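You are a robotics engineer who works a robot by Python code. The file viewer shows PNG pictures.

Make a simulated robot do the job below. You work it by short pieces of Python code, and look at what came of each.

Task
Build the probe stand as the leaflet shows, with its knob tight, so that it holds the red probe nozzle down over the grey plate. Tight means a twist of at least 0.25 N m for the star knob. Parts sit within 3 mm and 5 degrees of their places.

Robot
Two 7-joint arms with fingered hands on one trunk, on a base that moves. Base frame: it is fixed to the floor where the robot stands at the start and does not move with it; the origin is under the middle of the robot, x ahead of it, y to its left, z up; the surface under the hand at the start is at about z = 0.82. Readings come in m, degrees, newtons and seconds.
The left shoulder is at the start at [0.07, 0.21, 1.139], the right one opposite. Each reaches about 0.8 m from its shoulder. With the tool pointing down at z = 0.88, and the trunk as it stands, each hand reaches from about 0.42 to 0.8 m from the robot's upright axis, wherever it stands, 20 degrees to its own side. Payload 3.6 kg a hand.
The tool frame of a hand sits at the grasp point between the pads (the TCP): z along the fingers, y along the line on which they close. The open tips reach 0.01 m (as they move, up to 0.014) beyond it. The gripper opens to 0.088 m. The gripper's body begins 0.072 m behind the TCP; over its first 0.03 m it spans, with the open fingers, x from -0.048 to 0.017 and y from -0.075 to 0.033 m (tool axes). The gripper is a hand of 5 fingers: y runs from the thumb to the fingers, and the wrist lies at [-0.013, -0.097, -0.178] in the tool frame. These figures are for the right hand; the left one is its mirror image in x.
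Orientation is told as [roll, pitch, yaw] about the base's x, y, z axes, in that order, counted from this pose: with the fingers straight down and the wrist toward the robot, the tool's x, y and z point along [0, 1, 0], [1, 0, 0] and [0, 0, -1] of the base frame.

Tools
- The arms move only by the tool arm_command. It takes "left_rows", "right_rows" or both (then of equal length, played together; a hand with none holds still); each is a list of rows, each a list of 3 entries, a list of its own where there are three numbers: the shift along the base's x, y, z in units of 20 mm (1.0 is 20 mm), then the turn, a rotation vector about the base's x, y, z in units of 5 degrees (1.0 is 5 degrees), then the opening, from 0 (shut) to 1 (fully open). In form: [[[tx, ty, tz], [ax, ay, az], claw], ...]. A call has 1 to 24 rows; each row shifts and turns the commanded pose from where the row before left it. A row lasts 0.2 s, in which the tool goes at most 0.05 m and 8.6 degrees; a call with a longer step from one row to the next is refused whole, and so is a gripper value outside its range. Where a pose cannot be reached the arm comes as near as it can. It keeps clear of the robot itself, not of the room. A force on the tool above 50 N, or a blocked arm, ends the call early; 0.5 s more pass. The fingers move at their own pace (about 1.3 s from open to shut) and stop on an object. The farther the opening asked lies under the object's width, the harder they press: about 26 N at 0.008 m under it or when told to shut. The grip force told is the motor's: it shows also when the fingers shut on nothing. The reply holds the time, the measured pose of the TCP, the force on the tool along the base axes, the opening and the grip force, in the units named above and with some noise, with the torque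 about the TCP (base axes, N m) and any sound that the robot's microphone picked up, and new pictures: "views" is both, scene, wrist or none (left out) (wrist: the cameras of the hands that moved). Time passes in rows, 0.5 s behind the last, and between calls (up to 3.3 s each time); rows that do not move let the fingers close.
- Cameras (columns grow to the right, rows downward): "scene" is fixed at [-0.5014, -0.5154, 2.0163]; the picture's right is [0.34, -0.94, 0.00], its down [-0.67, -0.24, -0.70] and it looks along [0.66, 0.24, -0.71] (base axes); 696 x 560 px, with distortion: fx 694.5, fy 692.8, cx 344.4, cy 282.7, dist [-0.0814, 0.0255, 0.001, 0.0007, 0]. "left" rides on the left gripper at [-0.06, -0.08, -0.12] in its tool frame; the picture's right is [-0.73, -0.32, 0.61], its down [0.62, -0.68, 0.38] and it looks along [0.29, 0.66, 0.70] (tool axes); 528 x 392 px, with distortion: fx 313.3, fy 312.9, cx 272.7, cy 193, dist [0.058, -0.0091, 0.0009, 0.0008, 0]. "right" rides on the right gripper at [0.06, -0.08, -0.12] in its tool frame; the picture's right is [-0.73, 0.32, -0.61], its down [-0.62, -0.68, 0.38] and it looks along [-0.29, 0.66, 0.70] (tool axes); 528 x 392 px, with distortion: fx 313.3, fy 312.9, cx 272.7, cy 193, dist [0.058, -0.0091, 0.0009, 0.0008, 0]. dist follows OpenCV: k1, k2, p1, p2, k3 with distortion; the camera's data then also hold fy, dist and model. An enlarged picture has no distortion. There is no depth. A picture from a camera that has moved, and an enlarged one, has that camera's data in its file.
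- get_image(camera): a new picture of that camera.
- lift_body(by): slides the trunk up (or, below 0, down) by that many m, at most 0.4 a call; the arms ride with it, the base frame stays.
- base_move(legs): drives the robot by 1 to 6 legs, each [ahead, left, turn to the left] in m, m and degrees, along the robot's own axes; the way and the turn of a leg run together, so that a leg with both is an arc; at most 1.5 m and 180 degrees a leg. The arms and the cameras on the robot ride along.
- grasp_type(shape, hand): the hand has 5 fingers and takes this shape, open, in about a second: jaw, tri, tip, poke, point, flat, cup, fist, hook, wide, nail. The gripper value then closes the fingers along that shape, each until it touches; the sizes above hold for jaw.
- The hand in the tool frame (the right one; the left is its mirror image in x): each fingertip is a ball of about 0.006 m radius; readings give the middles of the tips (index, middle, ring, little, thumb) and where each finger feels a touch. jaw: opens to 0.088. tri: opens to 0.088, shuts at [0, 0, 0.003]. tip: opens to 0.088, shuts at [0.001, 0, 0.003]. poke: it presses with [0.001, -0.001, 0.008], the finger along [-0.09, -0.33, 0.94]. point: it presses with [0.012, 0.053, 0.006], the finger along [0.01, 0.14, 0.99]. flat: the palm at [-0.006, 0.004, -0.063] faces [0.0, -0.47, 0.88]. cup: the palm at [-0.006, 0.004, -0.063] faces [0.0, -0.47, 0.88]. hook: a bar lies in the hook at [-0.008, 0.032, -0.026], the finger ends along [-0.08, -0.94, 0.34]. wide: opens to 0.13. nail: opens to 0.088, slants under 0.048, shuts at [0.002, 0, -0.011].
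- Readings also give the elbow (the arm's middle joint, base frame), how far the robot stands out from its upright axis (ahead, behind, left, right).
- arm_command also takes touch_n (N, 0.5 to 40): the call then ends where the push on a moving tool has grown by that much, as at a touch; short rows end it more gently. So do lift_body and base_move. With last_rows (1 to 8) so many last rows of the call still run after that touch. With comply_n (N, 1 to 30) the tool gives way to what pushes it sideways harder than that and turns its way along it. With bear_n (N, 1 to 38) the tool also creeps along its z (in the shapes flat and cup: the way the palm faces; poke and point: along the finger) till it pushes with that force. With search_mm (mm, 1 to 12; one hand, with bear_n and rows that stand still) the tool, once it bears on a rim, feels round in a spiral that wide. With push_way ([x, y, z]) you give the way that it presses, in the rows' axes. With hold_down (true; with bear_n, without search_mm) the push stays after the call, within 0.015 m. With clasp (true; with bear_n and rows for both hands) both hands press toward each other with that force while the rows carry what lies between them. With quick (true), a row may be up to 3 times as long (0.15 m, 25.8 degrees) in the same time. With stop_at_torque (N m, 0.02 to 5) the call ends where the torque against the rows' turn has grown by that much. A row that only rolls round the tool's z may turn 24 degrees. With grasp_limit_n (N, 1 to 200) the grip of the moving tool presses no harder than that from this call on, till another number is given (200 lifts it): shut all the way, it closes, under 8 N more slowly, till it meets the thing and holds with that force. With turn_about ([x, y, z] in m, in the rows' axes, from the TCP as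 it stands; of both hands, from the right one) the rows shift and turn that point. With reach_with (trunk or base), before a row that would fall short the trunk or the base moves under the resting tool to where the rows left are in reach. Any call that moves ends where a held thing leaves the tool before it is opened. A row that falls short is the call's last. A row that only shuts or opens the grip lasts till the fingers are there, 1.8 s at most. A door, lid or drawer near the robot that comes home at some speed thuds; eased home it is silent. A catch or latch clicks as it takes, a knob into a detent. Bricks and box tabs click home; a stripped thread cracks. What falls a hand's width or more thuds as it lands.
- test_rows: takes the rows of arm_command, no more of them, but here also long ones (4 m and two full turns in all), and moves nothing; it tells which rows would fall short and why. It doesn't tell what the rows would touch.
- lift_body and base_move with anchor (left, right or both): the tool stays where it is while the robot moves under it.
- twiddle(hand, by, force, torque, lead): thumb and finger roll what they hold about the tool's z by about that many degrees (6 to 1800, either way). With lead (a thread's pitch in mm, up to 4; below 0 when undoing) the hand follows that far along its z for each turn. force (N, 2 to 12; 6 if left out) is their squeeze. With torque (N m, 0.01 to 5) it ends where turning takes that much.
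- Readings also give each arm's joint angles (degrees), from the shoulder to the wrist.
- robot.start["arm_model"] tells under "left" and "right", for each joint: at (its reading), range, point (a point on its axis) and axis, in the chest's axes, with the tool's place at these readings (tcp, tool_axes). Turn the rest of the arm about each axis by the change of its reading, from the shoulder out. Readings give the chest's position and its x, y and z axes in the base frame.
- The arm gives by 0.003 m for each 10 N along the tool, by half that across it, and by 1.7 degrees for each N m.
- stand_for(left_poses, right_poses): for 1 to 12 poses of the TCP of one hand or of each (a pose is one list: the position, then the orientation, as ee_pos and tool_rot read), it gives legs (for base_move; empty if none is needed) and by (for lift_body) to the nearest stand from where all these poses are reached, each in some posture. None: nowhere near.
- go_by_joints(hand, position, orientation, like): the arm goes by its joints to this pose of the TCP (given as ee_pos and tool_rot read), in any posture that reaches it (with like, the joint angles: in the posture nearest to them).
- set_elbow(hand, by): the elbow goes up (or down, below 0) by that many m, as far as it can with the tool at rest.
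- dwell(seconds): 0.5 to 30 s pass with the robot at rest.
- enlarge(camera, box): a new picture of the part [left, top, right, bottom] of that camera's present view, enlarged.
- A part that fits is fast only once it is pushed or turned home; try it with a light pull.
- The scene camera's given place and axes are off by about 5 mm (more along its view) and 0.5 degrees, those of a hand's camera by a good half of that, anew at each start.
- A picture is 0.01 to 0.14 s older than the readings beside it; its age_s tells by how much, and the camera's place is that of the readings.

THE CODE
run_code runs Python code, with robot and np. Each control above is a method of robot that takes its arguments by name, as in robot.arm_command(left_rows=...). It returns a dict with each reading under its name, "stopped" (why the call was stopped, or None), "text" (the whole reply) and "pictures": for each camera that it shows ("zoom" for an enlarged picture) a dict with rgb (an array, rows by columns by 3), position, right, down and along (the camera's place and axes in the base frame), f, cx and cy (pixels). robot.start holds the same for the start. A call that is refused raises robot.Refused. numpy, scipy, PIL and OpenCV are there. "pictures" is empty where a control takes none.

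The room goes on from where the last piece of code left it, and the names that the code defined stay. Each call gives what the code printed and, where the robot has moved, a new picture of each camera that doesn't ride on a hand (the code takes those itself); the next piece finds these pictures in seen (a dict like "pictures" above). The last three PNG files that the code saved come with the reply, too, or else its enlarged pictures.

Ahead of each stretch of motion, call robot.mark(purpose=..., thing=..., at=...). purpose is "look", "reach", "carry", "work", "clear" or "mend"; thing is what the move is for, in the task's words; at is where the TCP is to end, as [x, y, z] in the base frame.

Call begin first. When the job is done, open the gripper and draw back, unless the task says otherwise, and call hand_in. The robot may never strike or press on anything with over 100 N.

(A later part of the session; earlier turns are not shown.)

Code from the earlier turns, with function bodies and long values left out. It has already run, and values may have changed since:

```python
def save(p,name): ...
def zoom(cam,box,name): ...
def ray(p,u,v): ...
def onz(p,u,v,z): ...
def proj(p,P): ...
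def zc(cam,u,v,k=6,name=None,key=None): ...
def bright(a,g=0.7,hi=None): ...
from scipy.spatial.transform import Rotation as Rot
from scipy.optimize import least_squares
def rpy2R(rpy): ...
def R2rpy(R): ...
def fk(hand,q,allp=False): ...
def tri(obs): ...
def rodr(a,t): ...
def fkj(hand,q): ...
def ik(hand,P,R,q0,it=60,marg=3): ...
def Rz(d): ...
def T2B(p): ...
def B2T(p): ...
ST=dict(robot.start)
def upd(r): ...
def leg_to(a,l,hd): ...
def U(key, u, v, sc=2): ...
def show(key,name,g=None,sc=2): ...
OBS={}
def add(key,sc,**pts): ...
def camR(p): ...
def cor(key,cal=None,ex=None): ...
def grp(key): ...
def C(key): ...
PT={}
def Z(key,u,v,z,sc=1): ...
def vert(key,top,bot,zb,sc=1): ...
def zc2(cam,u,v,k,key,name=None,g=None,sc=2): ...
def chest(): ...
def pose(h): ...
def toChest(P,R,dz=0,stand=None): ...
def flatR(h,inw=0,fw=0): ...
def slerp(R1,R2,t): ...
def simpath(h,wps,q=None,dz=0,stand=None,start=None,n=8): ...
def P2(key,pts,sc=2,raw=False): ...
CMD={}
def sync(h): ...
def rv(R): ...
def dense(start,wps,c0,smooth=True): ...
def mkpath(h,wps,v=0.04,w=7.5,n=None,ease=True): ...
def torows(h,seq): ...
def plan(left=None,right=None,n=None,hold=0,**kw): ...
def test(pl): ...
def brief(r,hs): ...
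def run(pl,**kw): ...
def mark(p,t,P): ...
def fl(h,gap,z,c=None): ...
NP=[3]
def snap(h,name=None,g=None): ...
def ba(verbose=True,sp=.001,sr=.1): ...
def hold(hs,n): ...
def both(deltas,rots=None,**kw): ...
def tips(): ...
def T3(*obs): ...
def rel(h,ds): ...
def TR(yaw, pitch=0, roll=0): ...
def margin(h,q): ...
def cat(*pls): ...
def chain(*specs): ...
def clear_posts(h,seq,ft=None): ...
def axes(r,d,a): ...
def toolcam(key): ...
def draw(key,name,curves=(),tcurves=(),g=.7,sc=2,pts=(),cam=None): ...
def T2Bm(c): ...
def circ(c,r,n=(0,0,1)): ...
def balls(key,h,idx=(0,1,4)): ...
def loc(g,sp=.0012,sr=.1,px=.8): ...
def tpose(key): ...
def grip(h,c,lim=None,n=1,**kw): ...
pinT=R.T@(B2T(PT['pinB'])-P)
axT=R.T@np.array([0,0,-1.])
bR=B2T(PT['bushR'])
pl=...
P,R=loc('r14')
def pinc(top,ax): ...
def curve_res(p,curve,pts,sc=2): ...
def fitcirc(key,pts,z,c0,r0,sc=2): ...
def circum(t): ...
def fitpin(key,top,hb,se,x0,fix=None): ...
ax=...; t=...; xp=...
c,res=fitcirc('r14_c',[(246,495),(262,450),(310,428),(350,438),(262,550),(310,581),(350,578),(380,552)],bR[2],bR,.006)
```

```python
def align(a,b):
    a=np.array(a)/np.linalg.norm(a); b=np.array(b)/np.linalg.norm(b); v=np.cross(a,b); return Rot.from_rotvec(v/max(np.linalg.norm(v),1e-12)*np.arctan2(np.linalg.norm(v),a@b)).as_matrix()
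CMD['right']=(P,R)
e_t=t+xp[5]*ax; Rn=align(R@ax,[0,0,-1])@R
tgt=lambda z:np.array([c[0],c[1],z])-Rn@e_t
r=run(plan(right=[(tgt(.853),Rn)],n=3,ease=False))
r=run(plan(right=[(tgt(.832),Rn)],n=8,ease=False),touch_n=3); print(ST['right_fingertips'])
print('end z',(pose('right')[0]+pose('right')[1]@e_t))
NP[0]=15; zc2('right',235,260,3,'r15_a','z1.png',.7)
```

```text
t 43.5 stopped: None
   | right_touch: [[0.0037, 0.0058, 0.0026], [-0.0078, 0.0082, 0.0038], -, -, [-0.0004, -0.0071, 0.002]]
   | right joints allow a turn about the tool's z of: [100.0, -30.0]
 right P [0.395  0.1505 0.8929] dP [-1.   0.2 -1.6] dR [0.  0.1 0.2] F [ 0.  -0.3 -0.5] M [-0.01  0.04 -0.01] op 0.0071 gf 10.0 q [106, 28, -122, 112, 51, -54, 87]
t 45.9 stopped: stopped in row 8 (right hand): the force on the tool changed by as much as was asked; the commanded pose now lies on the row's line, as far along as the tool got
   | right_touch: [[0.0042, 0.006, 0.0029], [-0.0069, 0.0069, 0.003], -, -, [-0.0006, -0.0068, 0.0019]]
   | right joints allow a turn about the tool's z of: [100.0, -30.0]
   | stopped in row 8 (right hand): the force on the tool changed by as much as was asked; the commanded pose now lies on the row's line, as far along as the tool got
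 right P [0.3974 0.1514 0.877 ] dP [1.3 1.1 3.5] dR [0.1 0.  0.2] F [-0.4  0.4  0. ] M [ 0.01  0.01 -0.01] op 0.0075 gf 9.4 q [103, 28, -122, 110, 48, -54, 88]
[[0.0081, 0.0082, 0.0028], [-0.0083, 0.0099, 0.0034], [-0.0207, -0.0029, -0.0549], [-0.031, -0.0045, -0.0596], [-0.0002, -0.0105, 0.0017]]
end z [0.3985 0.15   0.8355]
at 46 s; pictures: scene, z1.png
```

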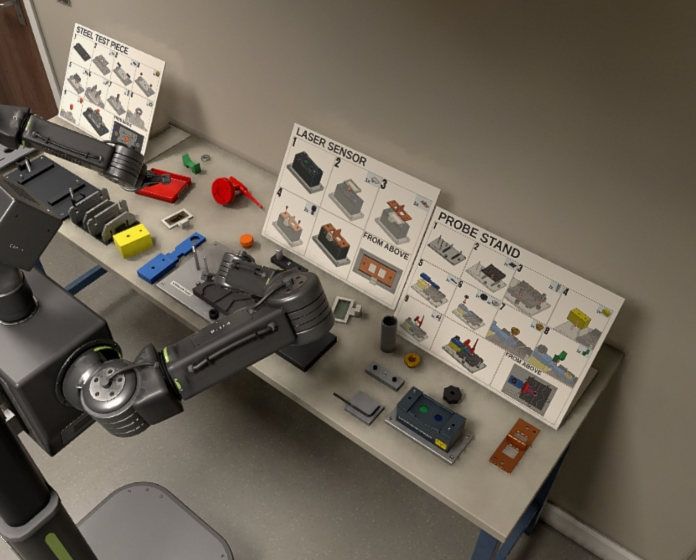

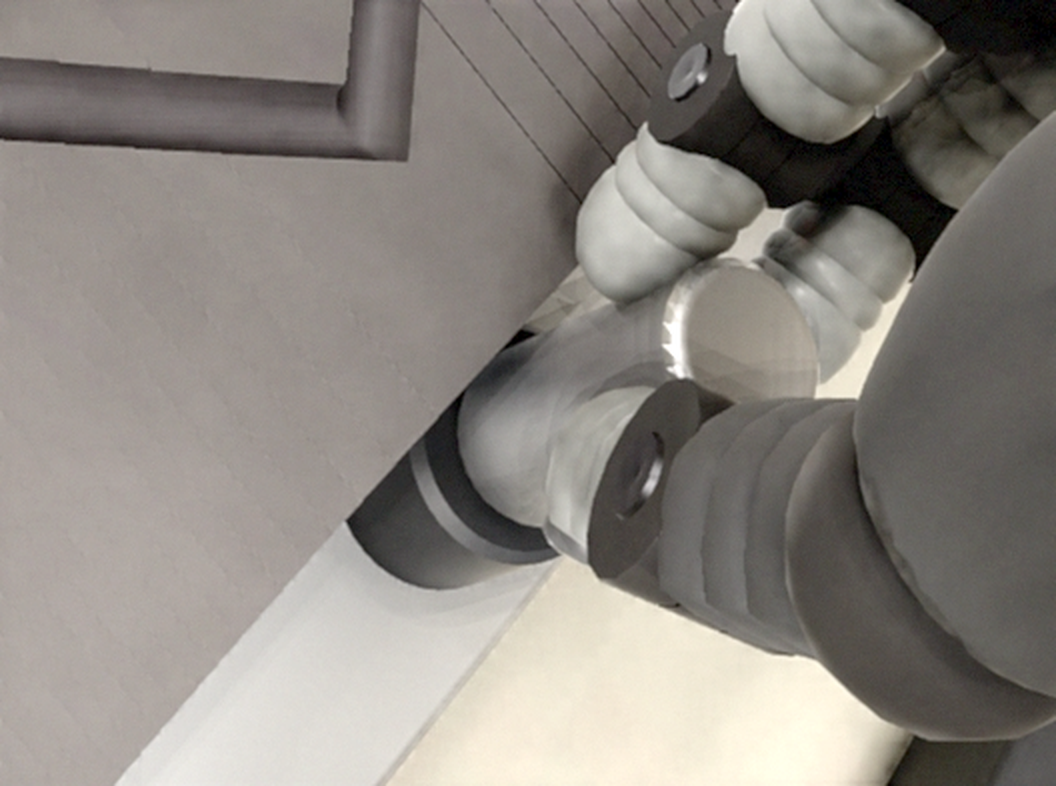

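```python
mark('clear','stop pin',CMD['right'][0]+[0,0,.03])
r=grip('right',.33)
NP[0]=16; zc2('right',235,260,3,'r16_a','z1.png',.7)
pA=B2T(PT['pinA']); p0=CMD['right'][0].copy()
mark('reach','second stop pin',[pA[0],pA[1],.8626])
r=run(plan(right=[(p0+[.002,.002,.025],None,.36),([.48,.205,.915],TR(17),.38),([pA[0],pA[1],.886],TR(18),.38)],v=.032))
zc2('right',205,240,2.2,'r17_a')
draw('r17_a','z2.png',[circ(pA,.007)]+[[B2T(PT[n])] for n in('hs','hNL','lfBL','lfM')],balls('r17_a','right'))
zc2('scene',265,300,8,'s17_a','z3.png',0.6,1.5)
```

```text
t 47.6 stopped: None
   | left_mean force: [-0.11, -0.1, -0.03]
   | right_mean force: [-0.09, -0.05, 0.15]
   | right joints allow a turn about the tool's z of: [100.0, -30.0]
 right P [0.3975 0.1514 0.877 ] dP [ 0.1 -0.1  0. ] dR [0.1 0.1 0.1] F [ 0.  -0.1  0. ] M [ 0.02  0.03 -0.01] op 0.028 gf 0.0 q [103, 28, -122, 110, 48, -54, 88]
[[0.0069, 0.0205, 0.0036], [-0.0079, 0.0215, 0.0042], [-0.0211, -0.0062, -0.0465], [-0.0302, -0.0071, -0.0521], [0.0004, -0.0217, 0.0024]]
t 49.8 stopped: None
   | right joints allow a turn about the tool's z of: [50.0, -40.0]
 right P [0.5458 0.2427 0.8846] dP [-0.1  0.3 -1.4] dR [-0.3  0.2 -0.4] F [-0.8  1.8 -0.3] M [-0.    0.01 -0.04] op 0.032 gf 0.1 q [92, 2, -113, 54, 79, -44, 46]
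at 50 s; pictures: scene, z1.png, z2.png, z3.png
```

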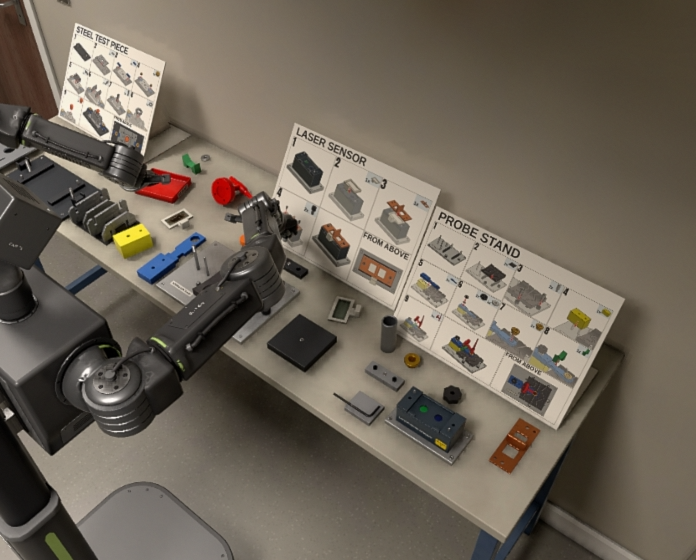

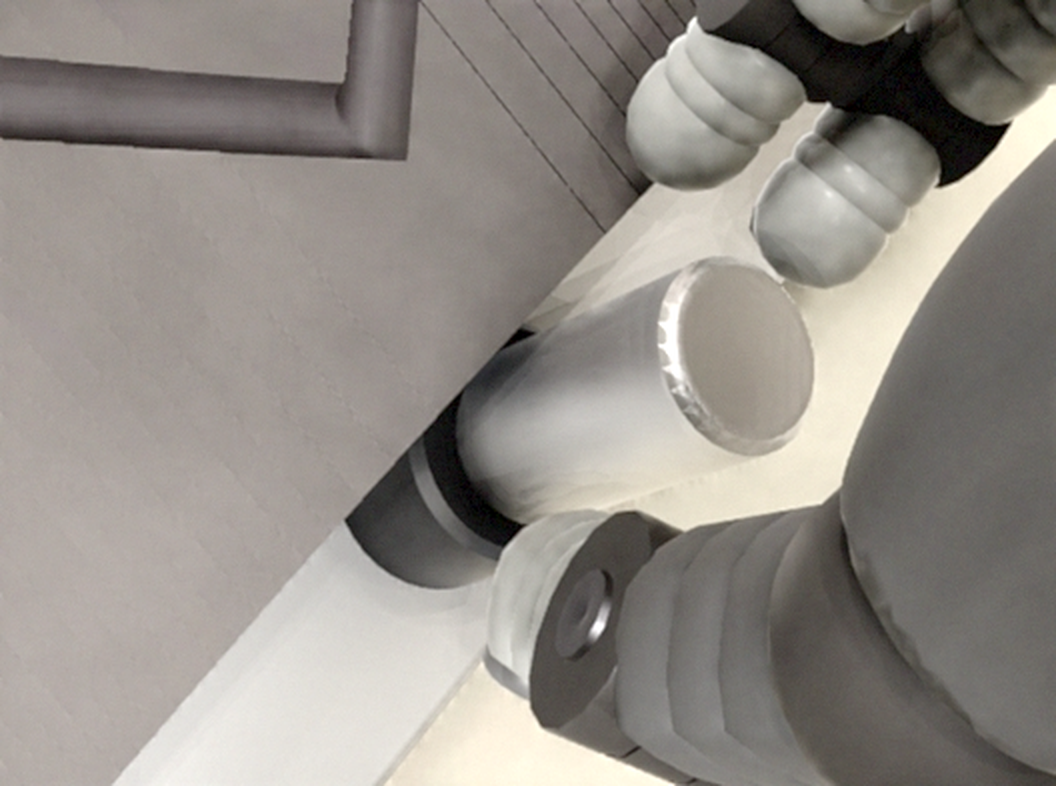

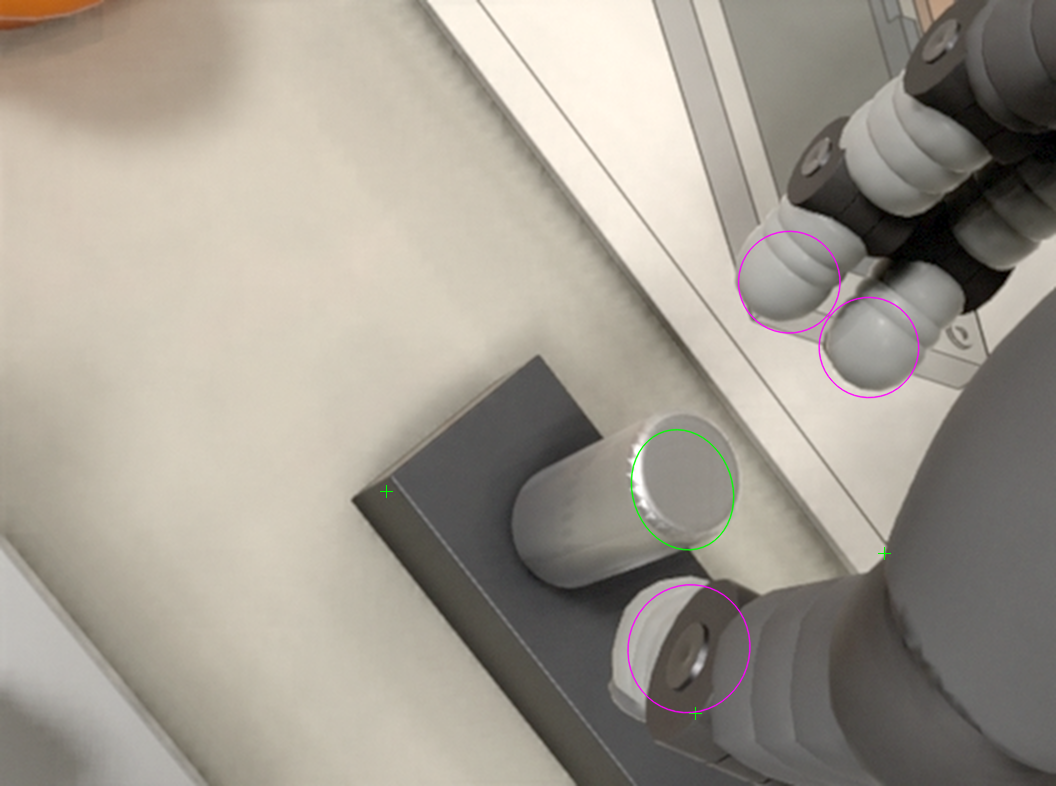

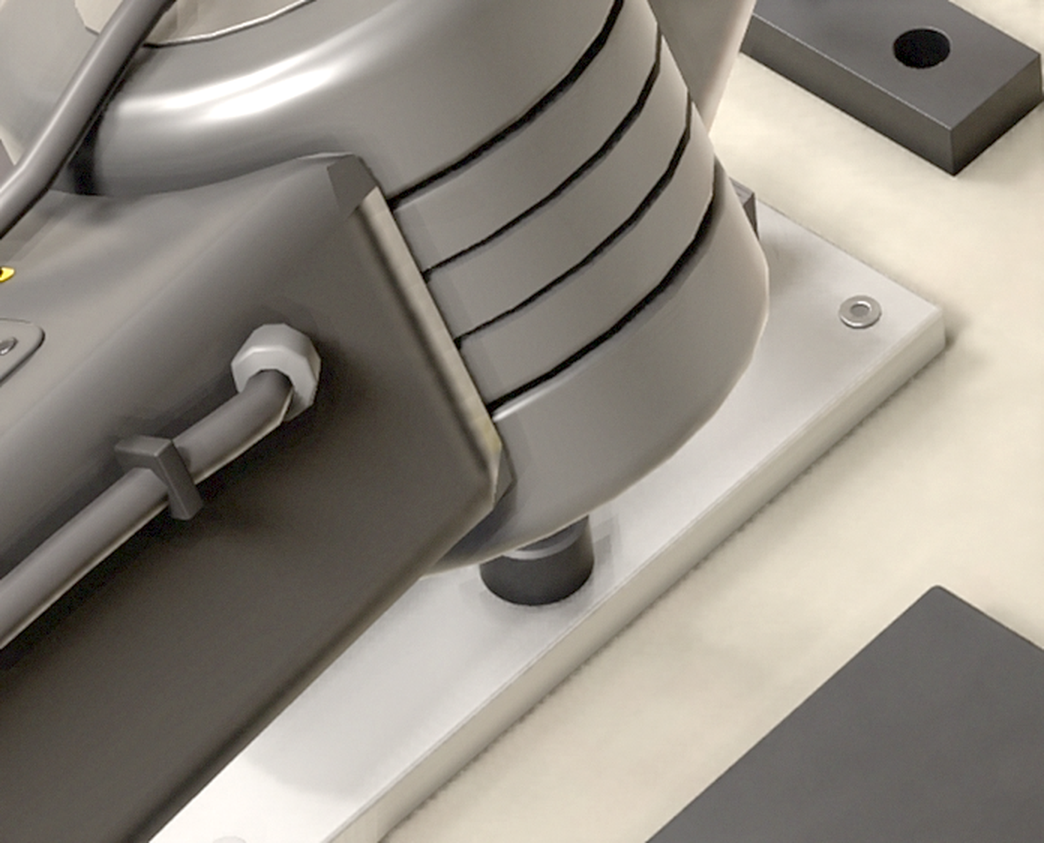

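```python
add('r17_a',2,pinA=(688,475),hNL=(391,477))
P,R=loc('r17'); print(P,rv(R@TR(18).T)); CMD['right']=(P,R)
off=TR(18)@np.array([-.0008,.0008,0])
r=run(plan(right=[(np.array([pA[0],pA[1],pA[2]-.004])-off,TR(18),.33)],n=3,ease=False))
r=grip('right',0,lim=10)
zc2('right',235,260,4,'r18_c','z3.png',.8)
bN=B2T(PT['bushN']); print(bN)
mark('carry','second stop pin',[bN[0],bN[1],.877])
pl=chain(dict(fn=lambda:{'right':rel('right',[[0,0,.003],[0,0,.006],[0,0,.010],[0,0,.016]])}),
   dict(right=[([.52,.24,.925],None),([.35,.233,.927],None),([bN[0]-.002,bN[1]+.001,.918],None)],v=.035))
r=run(pl); print(ST['right_fingertips'])
NP[0]=19; zc2('right',235,260,4,'r19_c','z1.png',.7); snap('right','z2.png',.7)
```

```text
r17 shift [-1.2 -0.9 -0.6] [-0.02  0.04 -0.  ] {'pinA': 0.4, 'hNL': 0.5}
[0.5452 0.2406 0.8852] [-0.3182  0.3454 -0.2804]
t 50.8 stopped: None
   | right joints allow a turn about the tool's z of: [50.0, -40.0]
 right P [0.5448 0.2439 0.8639] dP [-0.1  0.9  0.3] dR [ 0.3 -0.1  0.2] F [-0.  -0.2  0.8] M [ 0.03 -0.01 -0.02] op 0.0284 gf 0.1 q [90, 2, -114, 53, 77, -41, 47]
t 52.2 stopped: None
   | left_mean force: [-0.02, -0.27, -0.08]
   | right_mean force: [0.12, -0.08, -0.03]
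   | right_touch: [[0.0043, 0.0064, 0.0036], [-0.0053, 0.0077, 0.0029], -, -, [0.0, -0.0071, 0.0017]]
   | right joints allow a turn about the tool's z of: [50.0, -40.0]
 right P [0.5456 0.2453 0.8625] dP [ 0.6  2.4 -1.1] dR [ 0.3 -0.1  0.2] F [ 0.5 -0.5 -0.3] M [-0.03  0.03  0.  ] op 0.0091 gf 6.7 q [90, 2, -114, 53, 77, -41, 47]
[[0.0083, 0.0087, 0.0028], [-0.0062, 0.0116, 0.0027], [-0.0204, -0.0059, -0.0495], [-0.0302, -0.0069, -0.0534], [0.0004, -0.0121, 0.002]]
[0.3141 0.2315 0.8497]
t 55.3 stopped: None
   | right_touch: [[0.0053, 0.0048, 0.0028], [-0.0056, 0.0076, 0.0029], -, -, [-0.0005, -0.0076, 0.0016]]
   | right joints allow a turn about the tool's z of: [90.0, -50.0]
 right P [0.312  0.2355 0.9187] dP [-0.1  3.   0.7] dR [ 0.3 -0.3  0.3] F [-0.8  0.2 -1.4] M [ 0.   -0.01  0.  ] op 0.0092 gf 9.8 q [108, 17, -116, 121, 54, -64, 100]
[[0.0077, 0.0069, 0.002], [-0.008, 0.0108, 0.0017], [-0.0207, -0.0026, -0.0555], [-0.0307, -0.0045, -0.059], [0.0009, -0.0112, 0.0013]]
at 55 s; pictures: scene, z3.png, z1.png, z2.png
```

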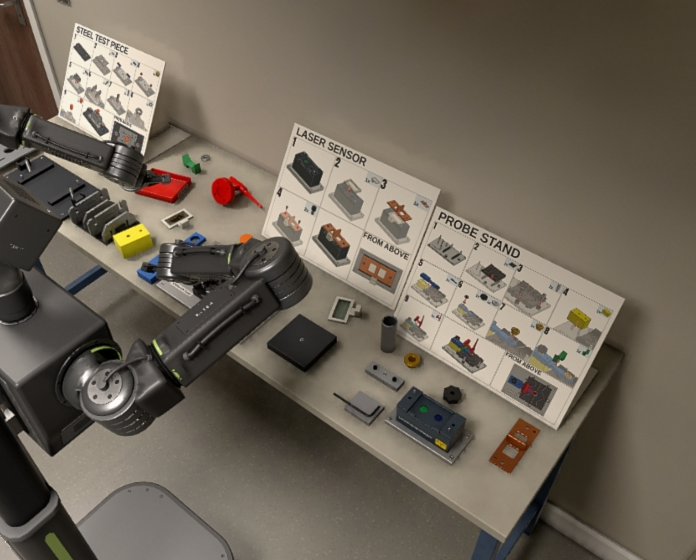

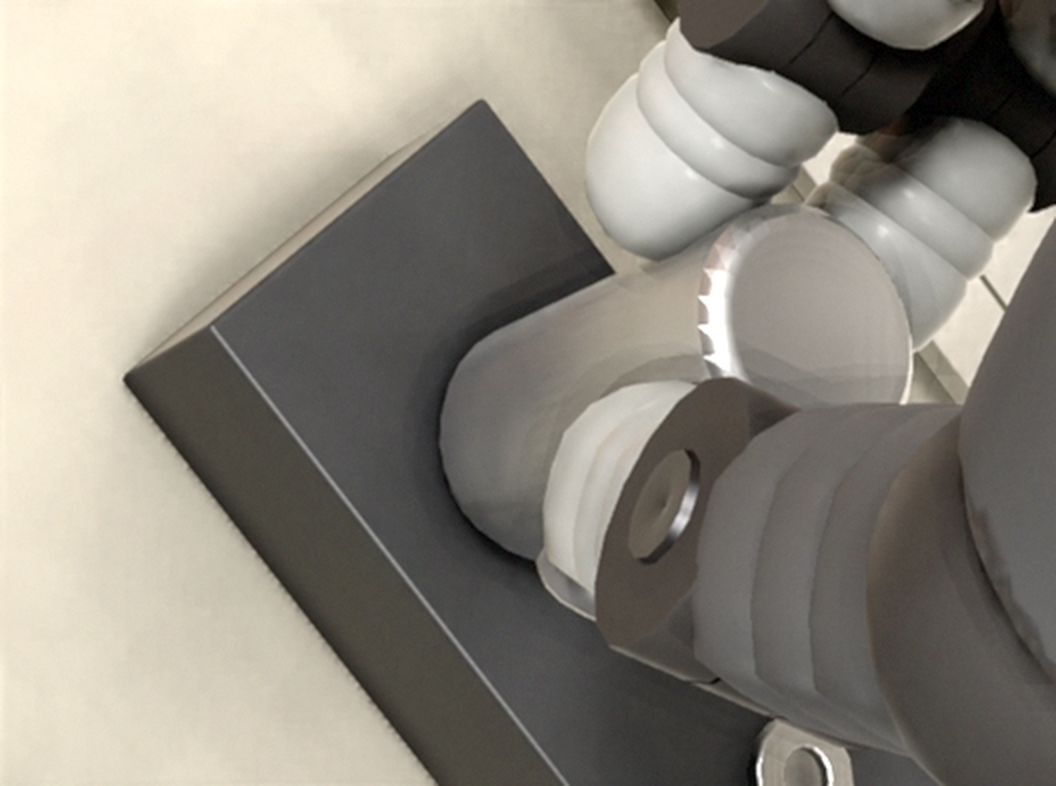

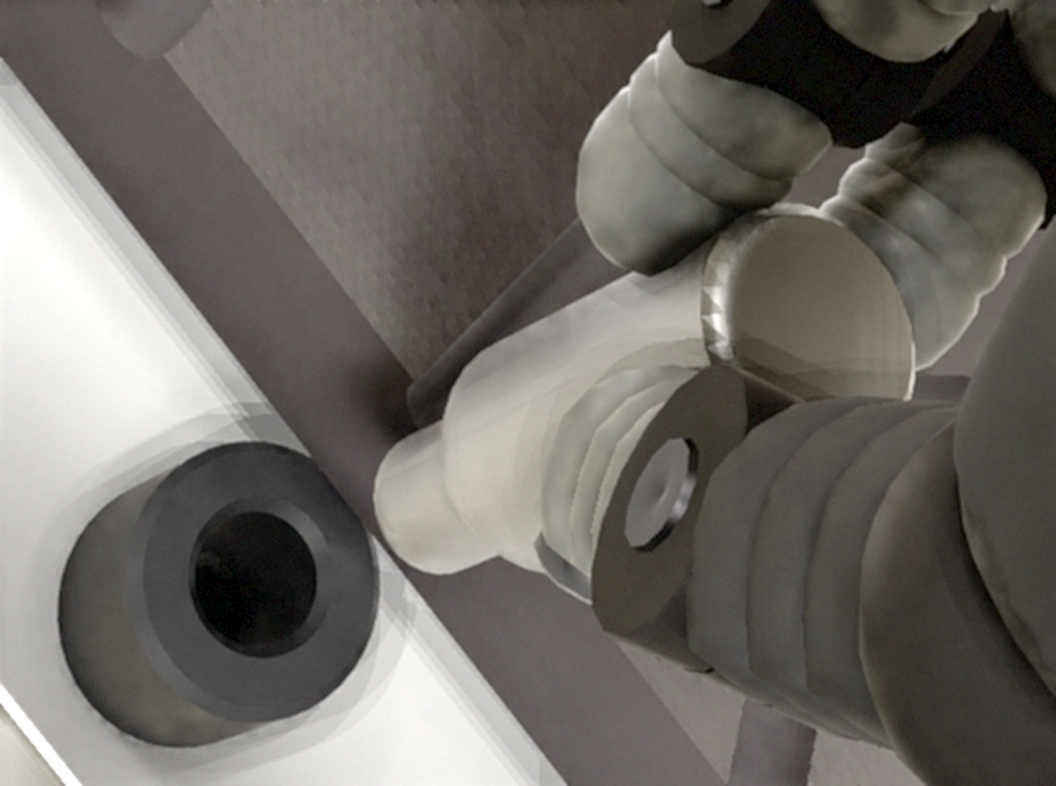

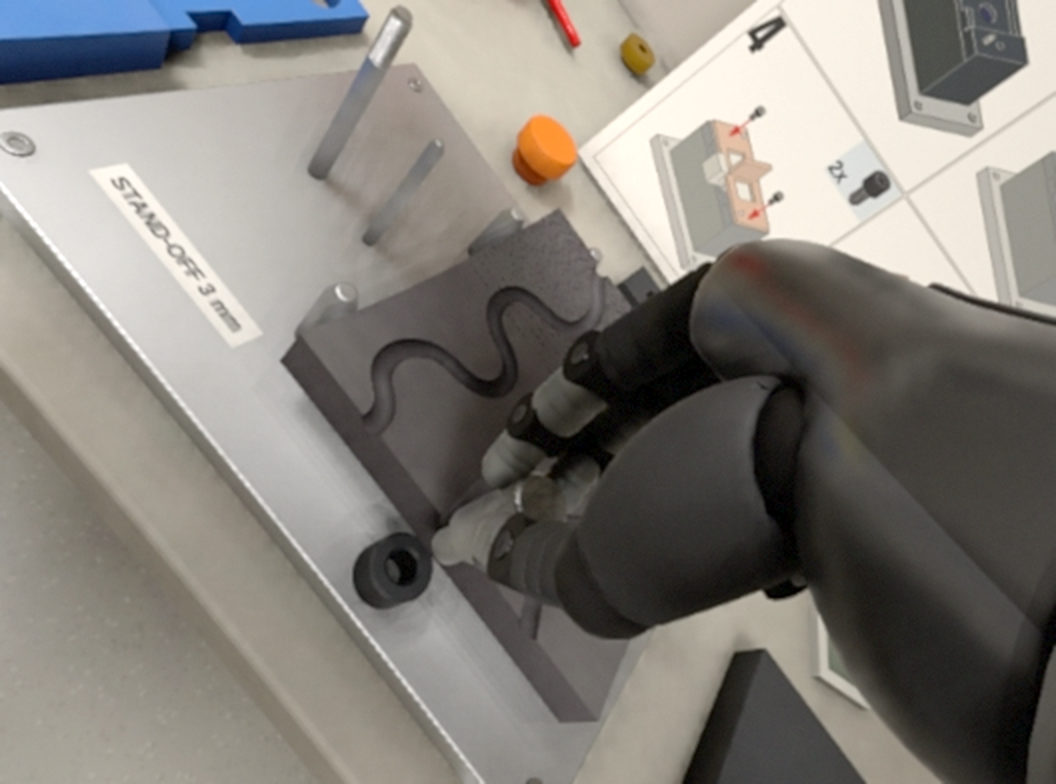

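```python
zc2('right',190,85,2.3,'r19_a','z1.png',.7)
add('r19_full',2,stud=(401,14),post=(439,145),sFL=(415,85),pL2=(515,215),lfBL=(596,157),pB1=(595,254))
add('r19_c',2,bushN=(260,579))
P,R=loc('r19'); print(P,rv(R@TR(18).T),CMD['right'][0])
t,ax,xp2=fitpin('r19_c',[(701,300),(709,255),(738,222),(790,204),(852,230),(895,285),(915,365)],[(442,440),(450,395),(476,356),(446,485),(465,525),(497,556)],[(373,500),(382,460),(404,437),(385,542),(415,568),(450,574)],xp,fix=.0446)
c,res=fitcirc('r19_c',[(188,570),(200,527),(245,499),(300,515),(332,580),(320,630),(275,657),(215,635)],bN[2],bN,.006); print(c,res,bN)
print('shank end',P+R@(t+xp2[5]*ax),'top',P+R@t)
print('plate front',Z('r19_full',299,338,.8685,2),Z('r19_full',601,720,.8685,2),Z('r19_full',281,360,.849,2),Z('r19_full',558,721,.849,2))
```

```text
r19 shift [ 0.7 -1.  -1.6] [-0.02  0.03 -0.  ] {'sFL': 0.5, 'stud': 1.5, 'post': 0.4, 'pL2': 1.5, 'pB1': 1.0, 'bushN': 0.1, 'lfBL': 1.7}
[0.3134 0.2335 0.9193] [ 0.2787 -0.3297  0.1572] [0.3121 0.2325 0.918 ]
[-0.0015  0.0007 -0.0037 -0.0129 -0.0205  0.0448  0.0082  0.0051] 1.6665298376520015
[0.3143 0.2315 0.0062] [ 0.2  2.8  0.1 -2.7 -0.6  3.   0.2 -3.1] [0.3141 0.2315 0.8497]
shank end [0.314  0.2317 0.8782] top [0.3145 0.2323 0.923 ]
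plate front [0.3229 0.3063 0.8685] [0.326  0.1564 0.8685] [0.3247 0.3073 0.849 ] [0.3248 0.1577 0.849 ]
at 55 s; pictures: z1.png
```

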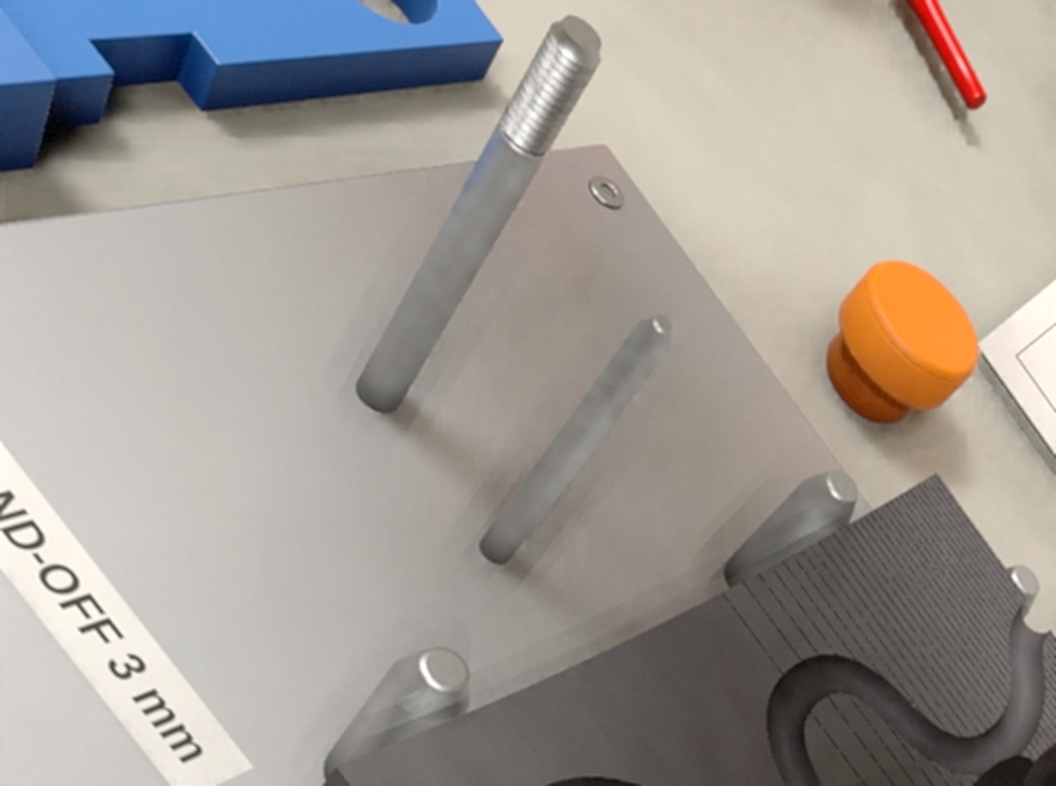

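```python
add('r19_a',2,stud=(577,32),post=(658,325),sFL=(605,192),pL2=(839,488),pL1=(442,667),pB1=(1022,578))
for n in ('stud','post','sFL','pL2','pB1'): del OBS[n]['r19_full']
CMD['right']=(P,R)
e_t=t+xp2[5]*ax; Rn=align(R@ax,[0,0,-1])@R
tgt=lambda z,da=0:np.array([c[0]+da,c[1],z])-Rn@e_t
r=run(plan(right=[(tgt(.857,-.0005),Rn)],n=4))
r=run(plan(right=[(tgt(.833,-.0002),Rn)],n=8,ease=False),touch_n=3); print(ST['right_fingertips'])
print('end z',(pose('right')[0]+pose('right')[1]@e_t))
NP[0]=20; zc2('right',235,260,3,'r20_a','z1.png',.7)
```

```text
t 56.5 stopped: None
   | right_touch: [[0.0047, 0.004, 0.0031], [-0.0065, 0.0089, 0.0038], -, -, [-0.001, -0.0066, 0.0021]]
   | right joints allow a turn about the tool's z of: [100.0, -50.0]
 right P [0.3129 0.233  0.8971] dP [ 0.1  0.1 -1. ] dR [-0.2 -0.1 -0.1] F [-0.5 -0.2 -0.4] M [-0.03  0.01  0.01] op 0.0083 gf 10.1 q [106, 16, -118, 121, 48, -64, 103]
t 58.8 stopped: stopped in row 8 (right hand): the force on the tool changed by as much as was asked; the commanded pose now lies on the row's line, as far along as the tool got
   | right_touch: [[0.004, 0.0041, 0.0031], [-0.006, 0.0081, 0.0029], -, -, [-0.0017, -0.0069, 0.0022]]
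   | right joints allow a turn about the tool's z of: [110.0, -60.0]
   | stopped in row 8 (right hand): the force on the tool changed by as much as was asked; the commanded pose now lies on the row's line, as far along as the tool got
 right P [0.3119 0.2321 0.877 ] dP [-1.1 -0.8  2.9] dR [-0.2 -0.1  0. ] F [ 0.3  0.7 -0.1] M [-0.    0.03  0.01] op 0.0082 gf 9.7 q [104, 16, -120, 120, 45, -63, 104]
[[0.008, 0.006, 0.0031], [-0.008, 0.0108, 0.0017], [-0.0207, -0.0026, -0.0555], [-0.0307, -0.0045, -0.059], [0.0007, -0.0111, 0.0026]]
end z [0.3131 0.2306 0.8359]
at 59 s; pictures: scene, z1.png
```

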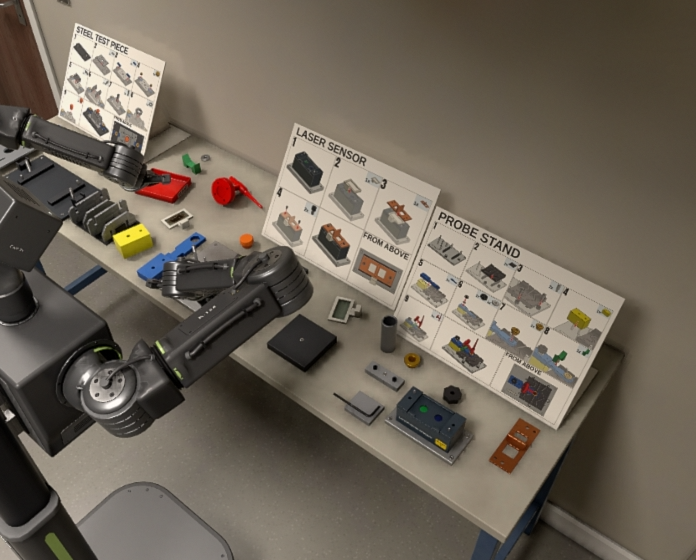

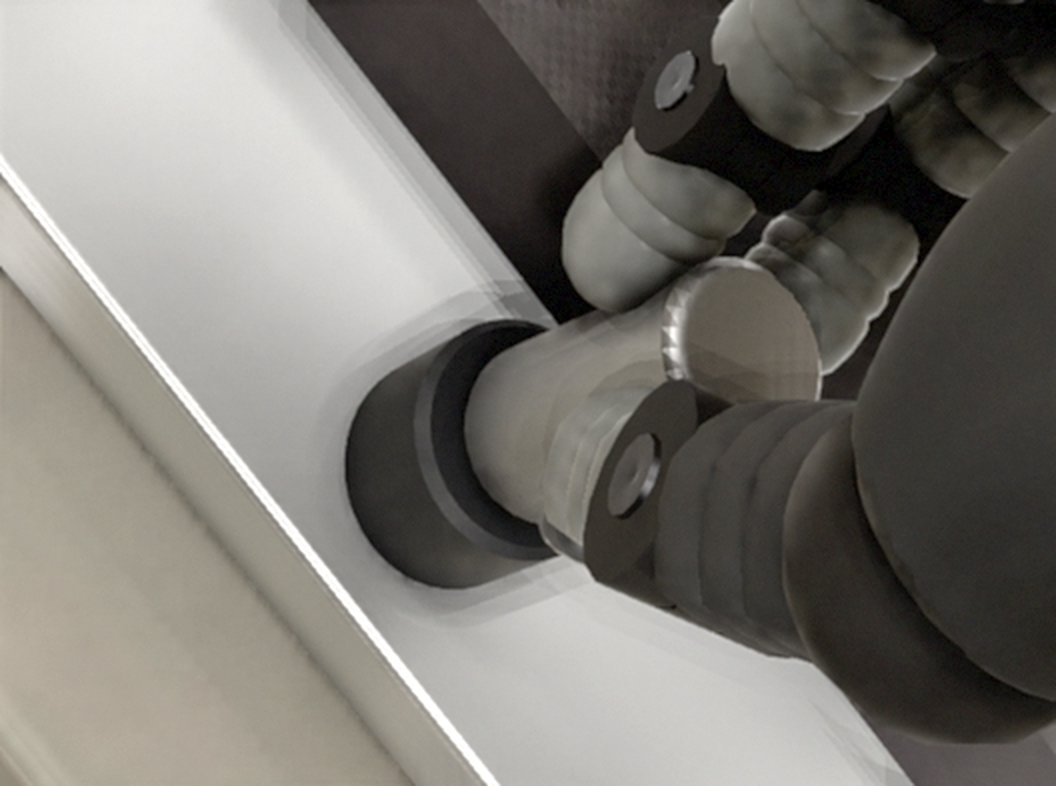

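```python
mark('clear','second stop pin',CMD['right'][0]+[0,0,.1])
r=grip('right',.33)
add('l9_block',2,bFL=(461,92),bFR=(676,217),bNL=(240,514),bNR=(437,690),bH1=(425,417),bH2=(522,227),bFRb=(804,276),bNRb=(594,706),rk1=(95,381),rk2=(203,25))
add('s1_block',1,bNL=(126,196),bFL=(302,124),bFR=(350,185),bNR=(173,262),bH1=(219,199),bH2=(294,167),bNRb=(197,336),bFRb=(369,260),armH1=(369,386),headFR=(499,346),headNL=(271,405),rk1=(92,127),rk2=(215,55),nFL=(499,272),nFR=(553,304),nNL=(461,296),nNR=(521,333))
add('l9_arm',2,sFL=(917,49),armFL=(596,34),armFR=(733,34),headFL=(495,430),headFR=(704,476),armH2=(585,511),armH1=(563,666),headNL=(437,774),nFL=(556,293),nFR=(702,311),nNL=(542,373),nNR=(690,399))
add('l9_probe',2,fh1=(351,287),fh2=(376,466),fh3=(198,486),fh4=(163,318))
add('l1_base',2,nFL=(481,575),nFR=(588,511),nNL=(530,650),nNR=(632,586))
show('l9_saddle','z1.png'); show('s0_knob','z2.png',.7,1.5)
ba(['stud','post','bFL','bFR','bNL','bNR','bH1','bH2','bFRb','bNRb','rk1','rk2','armH1','armH2','headFL','headFR','headNL','armFL','armFR','nFL','nFR','nNL','nNR','sFL','sFR','sNR','pL1','pL2','pB1','pB2','bushN','bushR'])
```

```text
t 60.6 stopped: None
   | left_mean force: [0.05, -0.01, 0.14]
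   | right_mean force: [0.32, 0.16, 0.0]
   | right joints allow a turn about the tool's z of: [110.0, -60.0]
 right P [0.312  0.232  0.8772] dP [ 0.  -0.1  0.2] dR [0. 0. 0.] F [ 0.5 -0.6  0.1] M [ 0.01  0.   -0.02] op 0.0296 gf 0.0 q [104, 16, -120, 120, 45, -63, 104]
[[0.0071, 0.0214, 0.003], [-0.007, 0.0204, 0.0019], [-0.0211, -0.0054, -0.0477], [-0.0316, -0.0074, -0.0532], [0.0007, -0.0209, 0.0017]]
s [-1.3  3.2  0.3] [-0.42 -0.06  0.05] sd [2.2 2.1 3.1]
l [-1.6 -3.  -2.1] [ 0.07  0.2  -0.21] sd [0.8 0.8 0.8]
r [1.3 0.1 3.9] [-0.12 -0.11 -0.07] sd [0.7 0.6 0.9]
sFL     [0.4834 0.4034 0.8345] sd [0.8 0.6 0.9] [0.5, 0.2, 0.5, 0.8, 0.2, 1.0, 0.6]
sNR     [0.3098 0.1436 0.8343] sd [0.7 0.6 0.9] [0.5, 0.3, 0.4]
stud    [0.396  0.3724 0.9141] sd [0.7 0.6 0.8] [1.1, 1.3, 0.2, 0.5, 0.4, 0.2, 1.0]
post    [0.3962 0.3386 0.8951] sd [0.7 0.6 0.8] [0.2, 0.5, 0.4, 0.2, 0.3, 0.1, 0.2]
pL1     [0.3466 0.313  0.8683] sd [0.9 0.6 1. ] [0.5, 0.3]
pL2     [0.4462 0.3134 0.8674] sd [0.7 0.5 0.8] [1.3, 1.3, 0.4, 0.3, 0.2, 0.5, 0.5, 1.2]
pB1     [0.4779 0.2801 0.8675] sd [0.7 0.5 0.8] [0.9, 0.7, 0.3, 0.4, 0.3, 1.6, 1.3]
bushN   [0.314  0.2314 0.8496] sd [0.7 0.6 0.9] [0.6, 0.2, 0.2]
bushR   [0.3978 0.1483 0.8489] sd [0.6 0.5 0.9] [1.7, 0.8, 2.0, 0.4]
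armFL   [0.4859 0.4798 0.8323] sd [1.  0.8 1.1] [0.7, 0.1, 0.4, 0.4, 0.7]
armFR   [0.4867 0.4439 0.8335] sd [0.9 0.7 1. ] [0.5, 0.3, 0.6, 0.1, 1.0]
headFL  [0.3729 0.4829 0.841 ] sd [0.9 0.8 1. ] [0.2, 0.6, 0.6, 0.4]
armH2   [0.36   0.4579 0.8408] sd [0.9 0.8 1. ] [0.1, 0.4, 0.2, 0.3]
pB2     [0.4788 0.1848 0.8668] sd [0.7 0.5 0.9] [1.6, 0.2, 0.2, 0.4, 0.9, 0.8]
sFR     [0.4856 0.1449 0.8339] sd [0.7 0.5 0.9] [0.2, 0.3, 0.1, 0.1, 0.3]
lfM     [0.5914 0.2036 0.8326] sd [0.8 0.5 1. ] [0.5, 0.2, 1.0, 0.3, 0.3, 1.0, 2.8]
hNL     [0.5325 0.2619 0.8356] sd [0.7 0.5 0.9] [0.4, 1.1, 0.6, 0.1, 0.1, 1.2, 9.0, 0.0]
bFL     [0.3998 0.5802 0.8667] sd [1.2 1.2 1.4] [0.9, 1.0]
bFR     [0.3869 0.533  0.867 ] sd [1.  1.  1.2] [0.4, 0.5]
bNL     [0.3237 0.6019 0.866 ] sd [1.  1.1 1.1] [0.1, 0.1]
bNR     [0.3107 0.5548 0.8649] sd [1. 1. 1.] [0.1, 0.2]
bH1     [0.3476 0.5707 0.8651] sd [1.  1.1 1.1] [0.3, 0.3]
bH2     [0.3802 0.5615 0.8658] sd [1.  1.  1.2] [0.3, 0.4]
bFRb    [0.3868 0.5335 0.8236] sd [1.  1.  1.2] [0.6, 0.7]
bNRb    [0.311  0.554  0.8224] sd [1.  1.1 1.1] [1.1, 1.6]
rk1     [0.3361 0.6361 0.8758] sd [1.2 1.5 1.8] [2.7, 3.0]
rk2     [0.4024 0.6398 0.8721] sd [1.3 1.4 1.5] [1.1, 1.0]
armH1   [0.3259 0.4562 0.842 ] sd [0.9 0.8 1. ] [0.2, 0.2]
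headFR  [0.3756 0.4338 0.8405] sd [0.9 0.8 1.1] [0.7, 2.0]
headNL  [0.2938 0.4797 0.8414] sd [0.9 0.9 1. ] [0.6, 0.7]
nFL     [0.4126 0.4781 0.8301] sd [1.  0.8 1.1] [0.3, 1.2, 2.0]
nFR     [0.4125 0.4414 0.8334] sd [0.9 0.8 1.1] [3.3, 1.1, 1.1]
nNL     [0.3904 0.4762 0.8334] sd [0.9 0.8 1. ] [0.3, 0.9, 0.6]
nNR     [0.3924 0.442  0.8306] sd [0.9 0.8 1. ] [0.8, 1.0, 1.7]
cost 213 576 {'l0': [0.1, 0.4, -0.6], 'l1': [0.2, -1.4, 0.6], 'l2': [-0.0, 0.2, 0.0], 'l3': [-0.0, -0.0, 0.5], 'l7': [-0.9, -1.1, -0.6], 'l9': [0.1, 0.0, 1.3], 'r1': [-0.3, -0.3, -0.7], 'r12': [-0.1, -0.6, -1.7], 'r13': [-0.8, -0.4, -1.3], 'r14': [-0.3, 0.5, 0.0], 'r17': [-1.0, -0.6, -0.6], 'r19': [0.6, -0.9, -1.8], 'r2': [0.1, 0.5, 1.0], 'r3': [0.2, -0.1, -0.4], 'r7': [-1.2, 0.2, -0.8]}
at 61 s; pictures: scene, z1.png, z2.png
```

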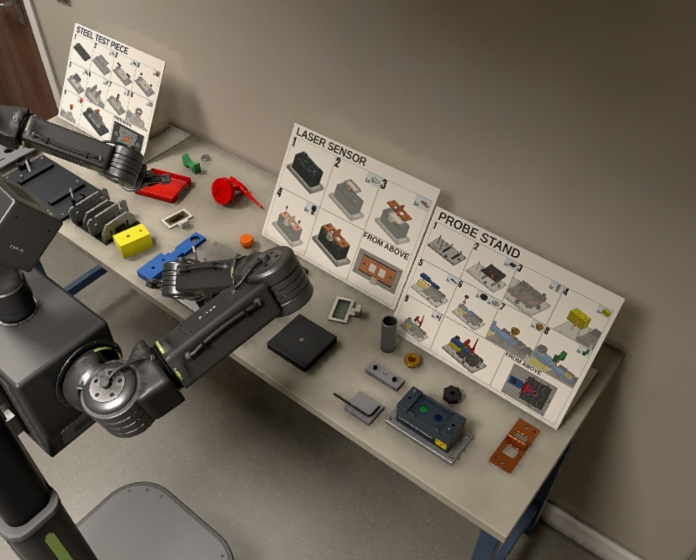

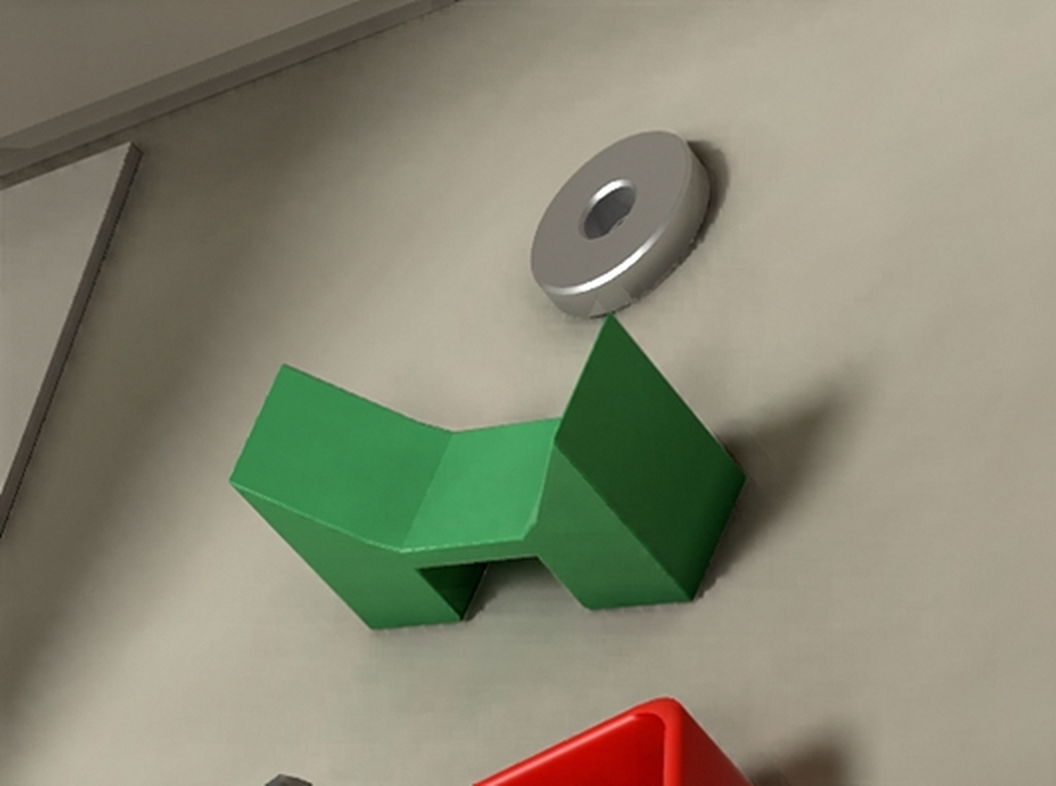

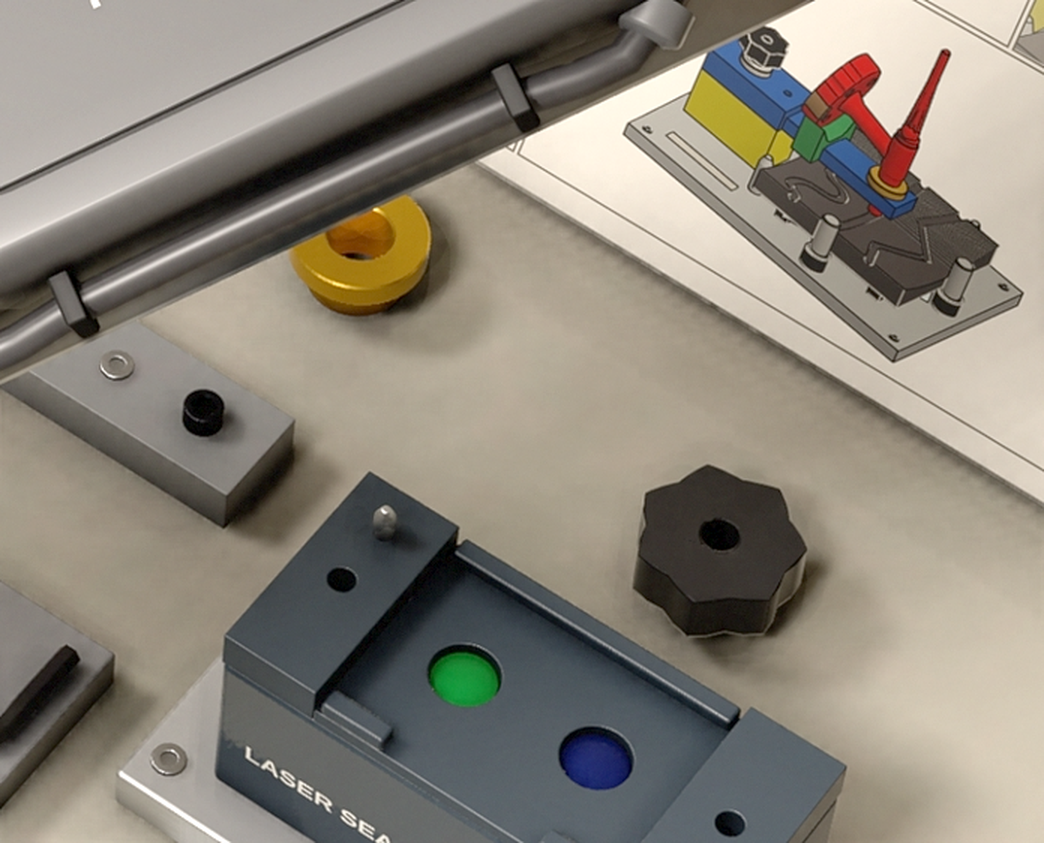

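```python
del OBS['hNL']['r14_full']
add('s0_knob',1.5,knob=(719,535))
r=upd(robot.lift_body(by=0.10,anchor='left')); 
for h in ('left','right'): sync(h)
brief(r,['left','right'])
H1=B2T(PT['bH1']); H2=B2T(PT['bH2']); yb=74.1
mark('reach','yellow block',[H1[0],H1[1],.859])
upd(robot.grasp_type(shape='tri',hand='left')); print(ST['left_fingertips'])
pl=plan(left=[([H1[0],H1[1]-.005,.935],TR(yb-4),.85),([H1[0],H1[1],.895],TR(yb),.8)],right=[([.30,-.20,1.0],TR(-10),.7)])
test(pl)
```

```text
t 62.7 stopped: None
 left P [0.3693 0.4592 1.0079] dP [0. 0. 0.] dR [0. 0. 0.] F [0.4 0.1 0.8] M [ 0.    0.02 -0.03] op 0.0 gf 0.0 q [124, 42, -143, 120, 64, -70, 126]
 right P [0.3129 0.2322 0.9766] dP [0. 0. 0.] dR [0. 0. 0.] F [ 0.8  0.2 -0.5] M [-0.03 -0.05 -0.02] op 0.0296 gf 0.2 q [103, 16, -119, 120, 45, -64, 104]
[[-0.0065, 0.0497, 0.0015], [0.0069, 0.0532, 0.0026], [0.021, -0.0065, -0.0422], [0.0319, -0.0069, -0.0473], [-0.0084, -0.0441, 0.0028]]
13 rows: every row is in reach
left fingertips at the last pose, as now bent (base frame): [[0.548, 0.462, 0.894], [0.538, 0.473, 0.893], [0.493, 0.432, 0.938], [0.483, 0.438, 0.943], [0.494, 0.385, 0.893]]
right fingertips at the last pose, as now bent (base frame): [[0.24, -0.289, 0.997], [0.232, -0.302, 0.997], [0.203, -0.301, 1.046], [0.197, -0.31, 1.052], [0.2, -0.276, 0.998]]
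at 64 s; pictures: scene
```

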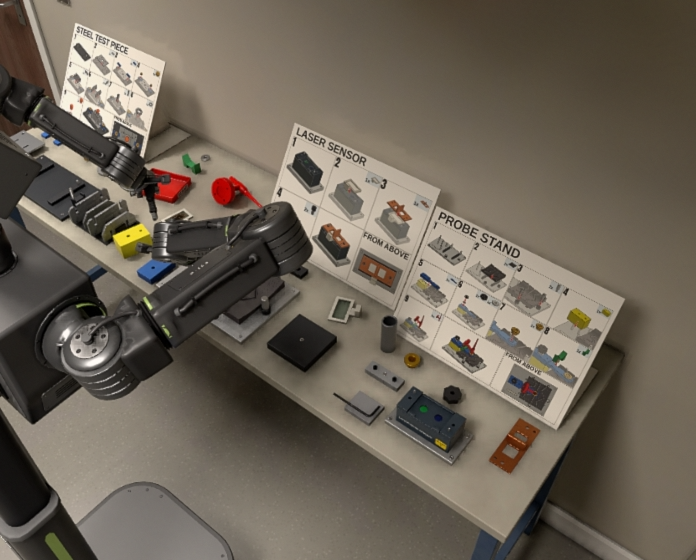

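```python
r=run(pl); print(ST['left_fingertips'])
NP[0]=21; snap('right','z3.png',.7); zc2('left',310,230,1.5,'l21_a')
bp=lambda *n:[B2T(PT[x]) for x in n]
draw('l21_a','z1.png',[bp('bFL','bFR','bNR','bNL','bFL'),circ(H1,.0043),circ(H2,.0035)],balls('l21_a','left'),g=None)
zc2('scene',235,295,5,'s21_a','z2.png',.7,1.5)
```

```text
t 67.7 stopped: None
   | left joints allow a turn about the tool's z of: [80.0, -60.0]
   | right joints allow a turn about the tool's z of: [40.0, -120.0]
 left P [0.3461 0.5696 0.8966] dP [-1.5 -1.1  1.6] dR [ 0.1  0.1 -0.4] F [ 0.5 -0.2 -0.6] M [ 0.02 -0.03 -0.02] op 0.0605 gf 0.1 q [104, 49, -144, 106, 58, -73, 142]
 right P [ 0.3    -0.1992  0.9989] dP [-0.   0.8 -1.1] dR [ 0.2 -0.1  0.1] F [ 0.3  0.1 -0.3] M [-0.    0.01 -0.03] op 0.0622 gf 0.1 q [109, 97, -121, 126, 52, -55, 52]
[[-0.0069, 0.0396, 0.0045], [0.0068, 0.0338, 0.0026], [0.0208, -0.0057, -0.0495], [0.0301, -0.0074, -0.0535], [-0.0001, -0.0278, 0.004]]
at 68 s; pictures: scene, z3.png, z1.png, z2.png
```

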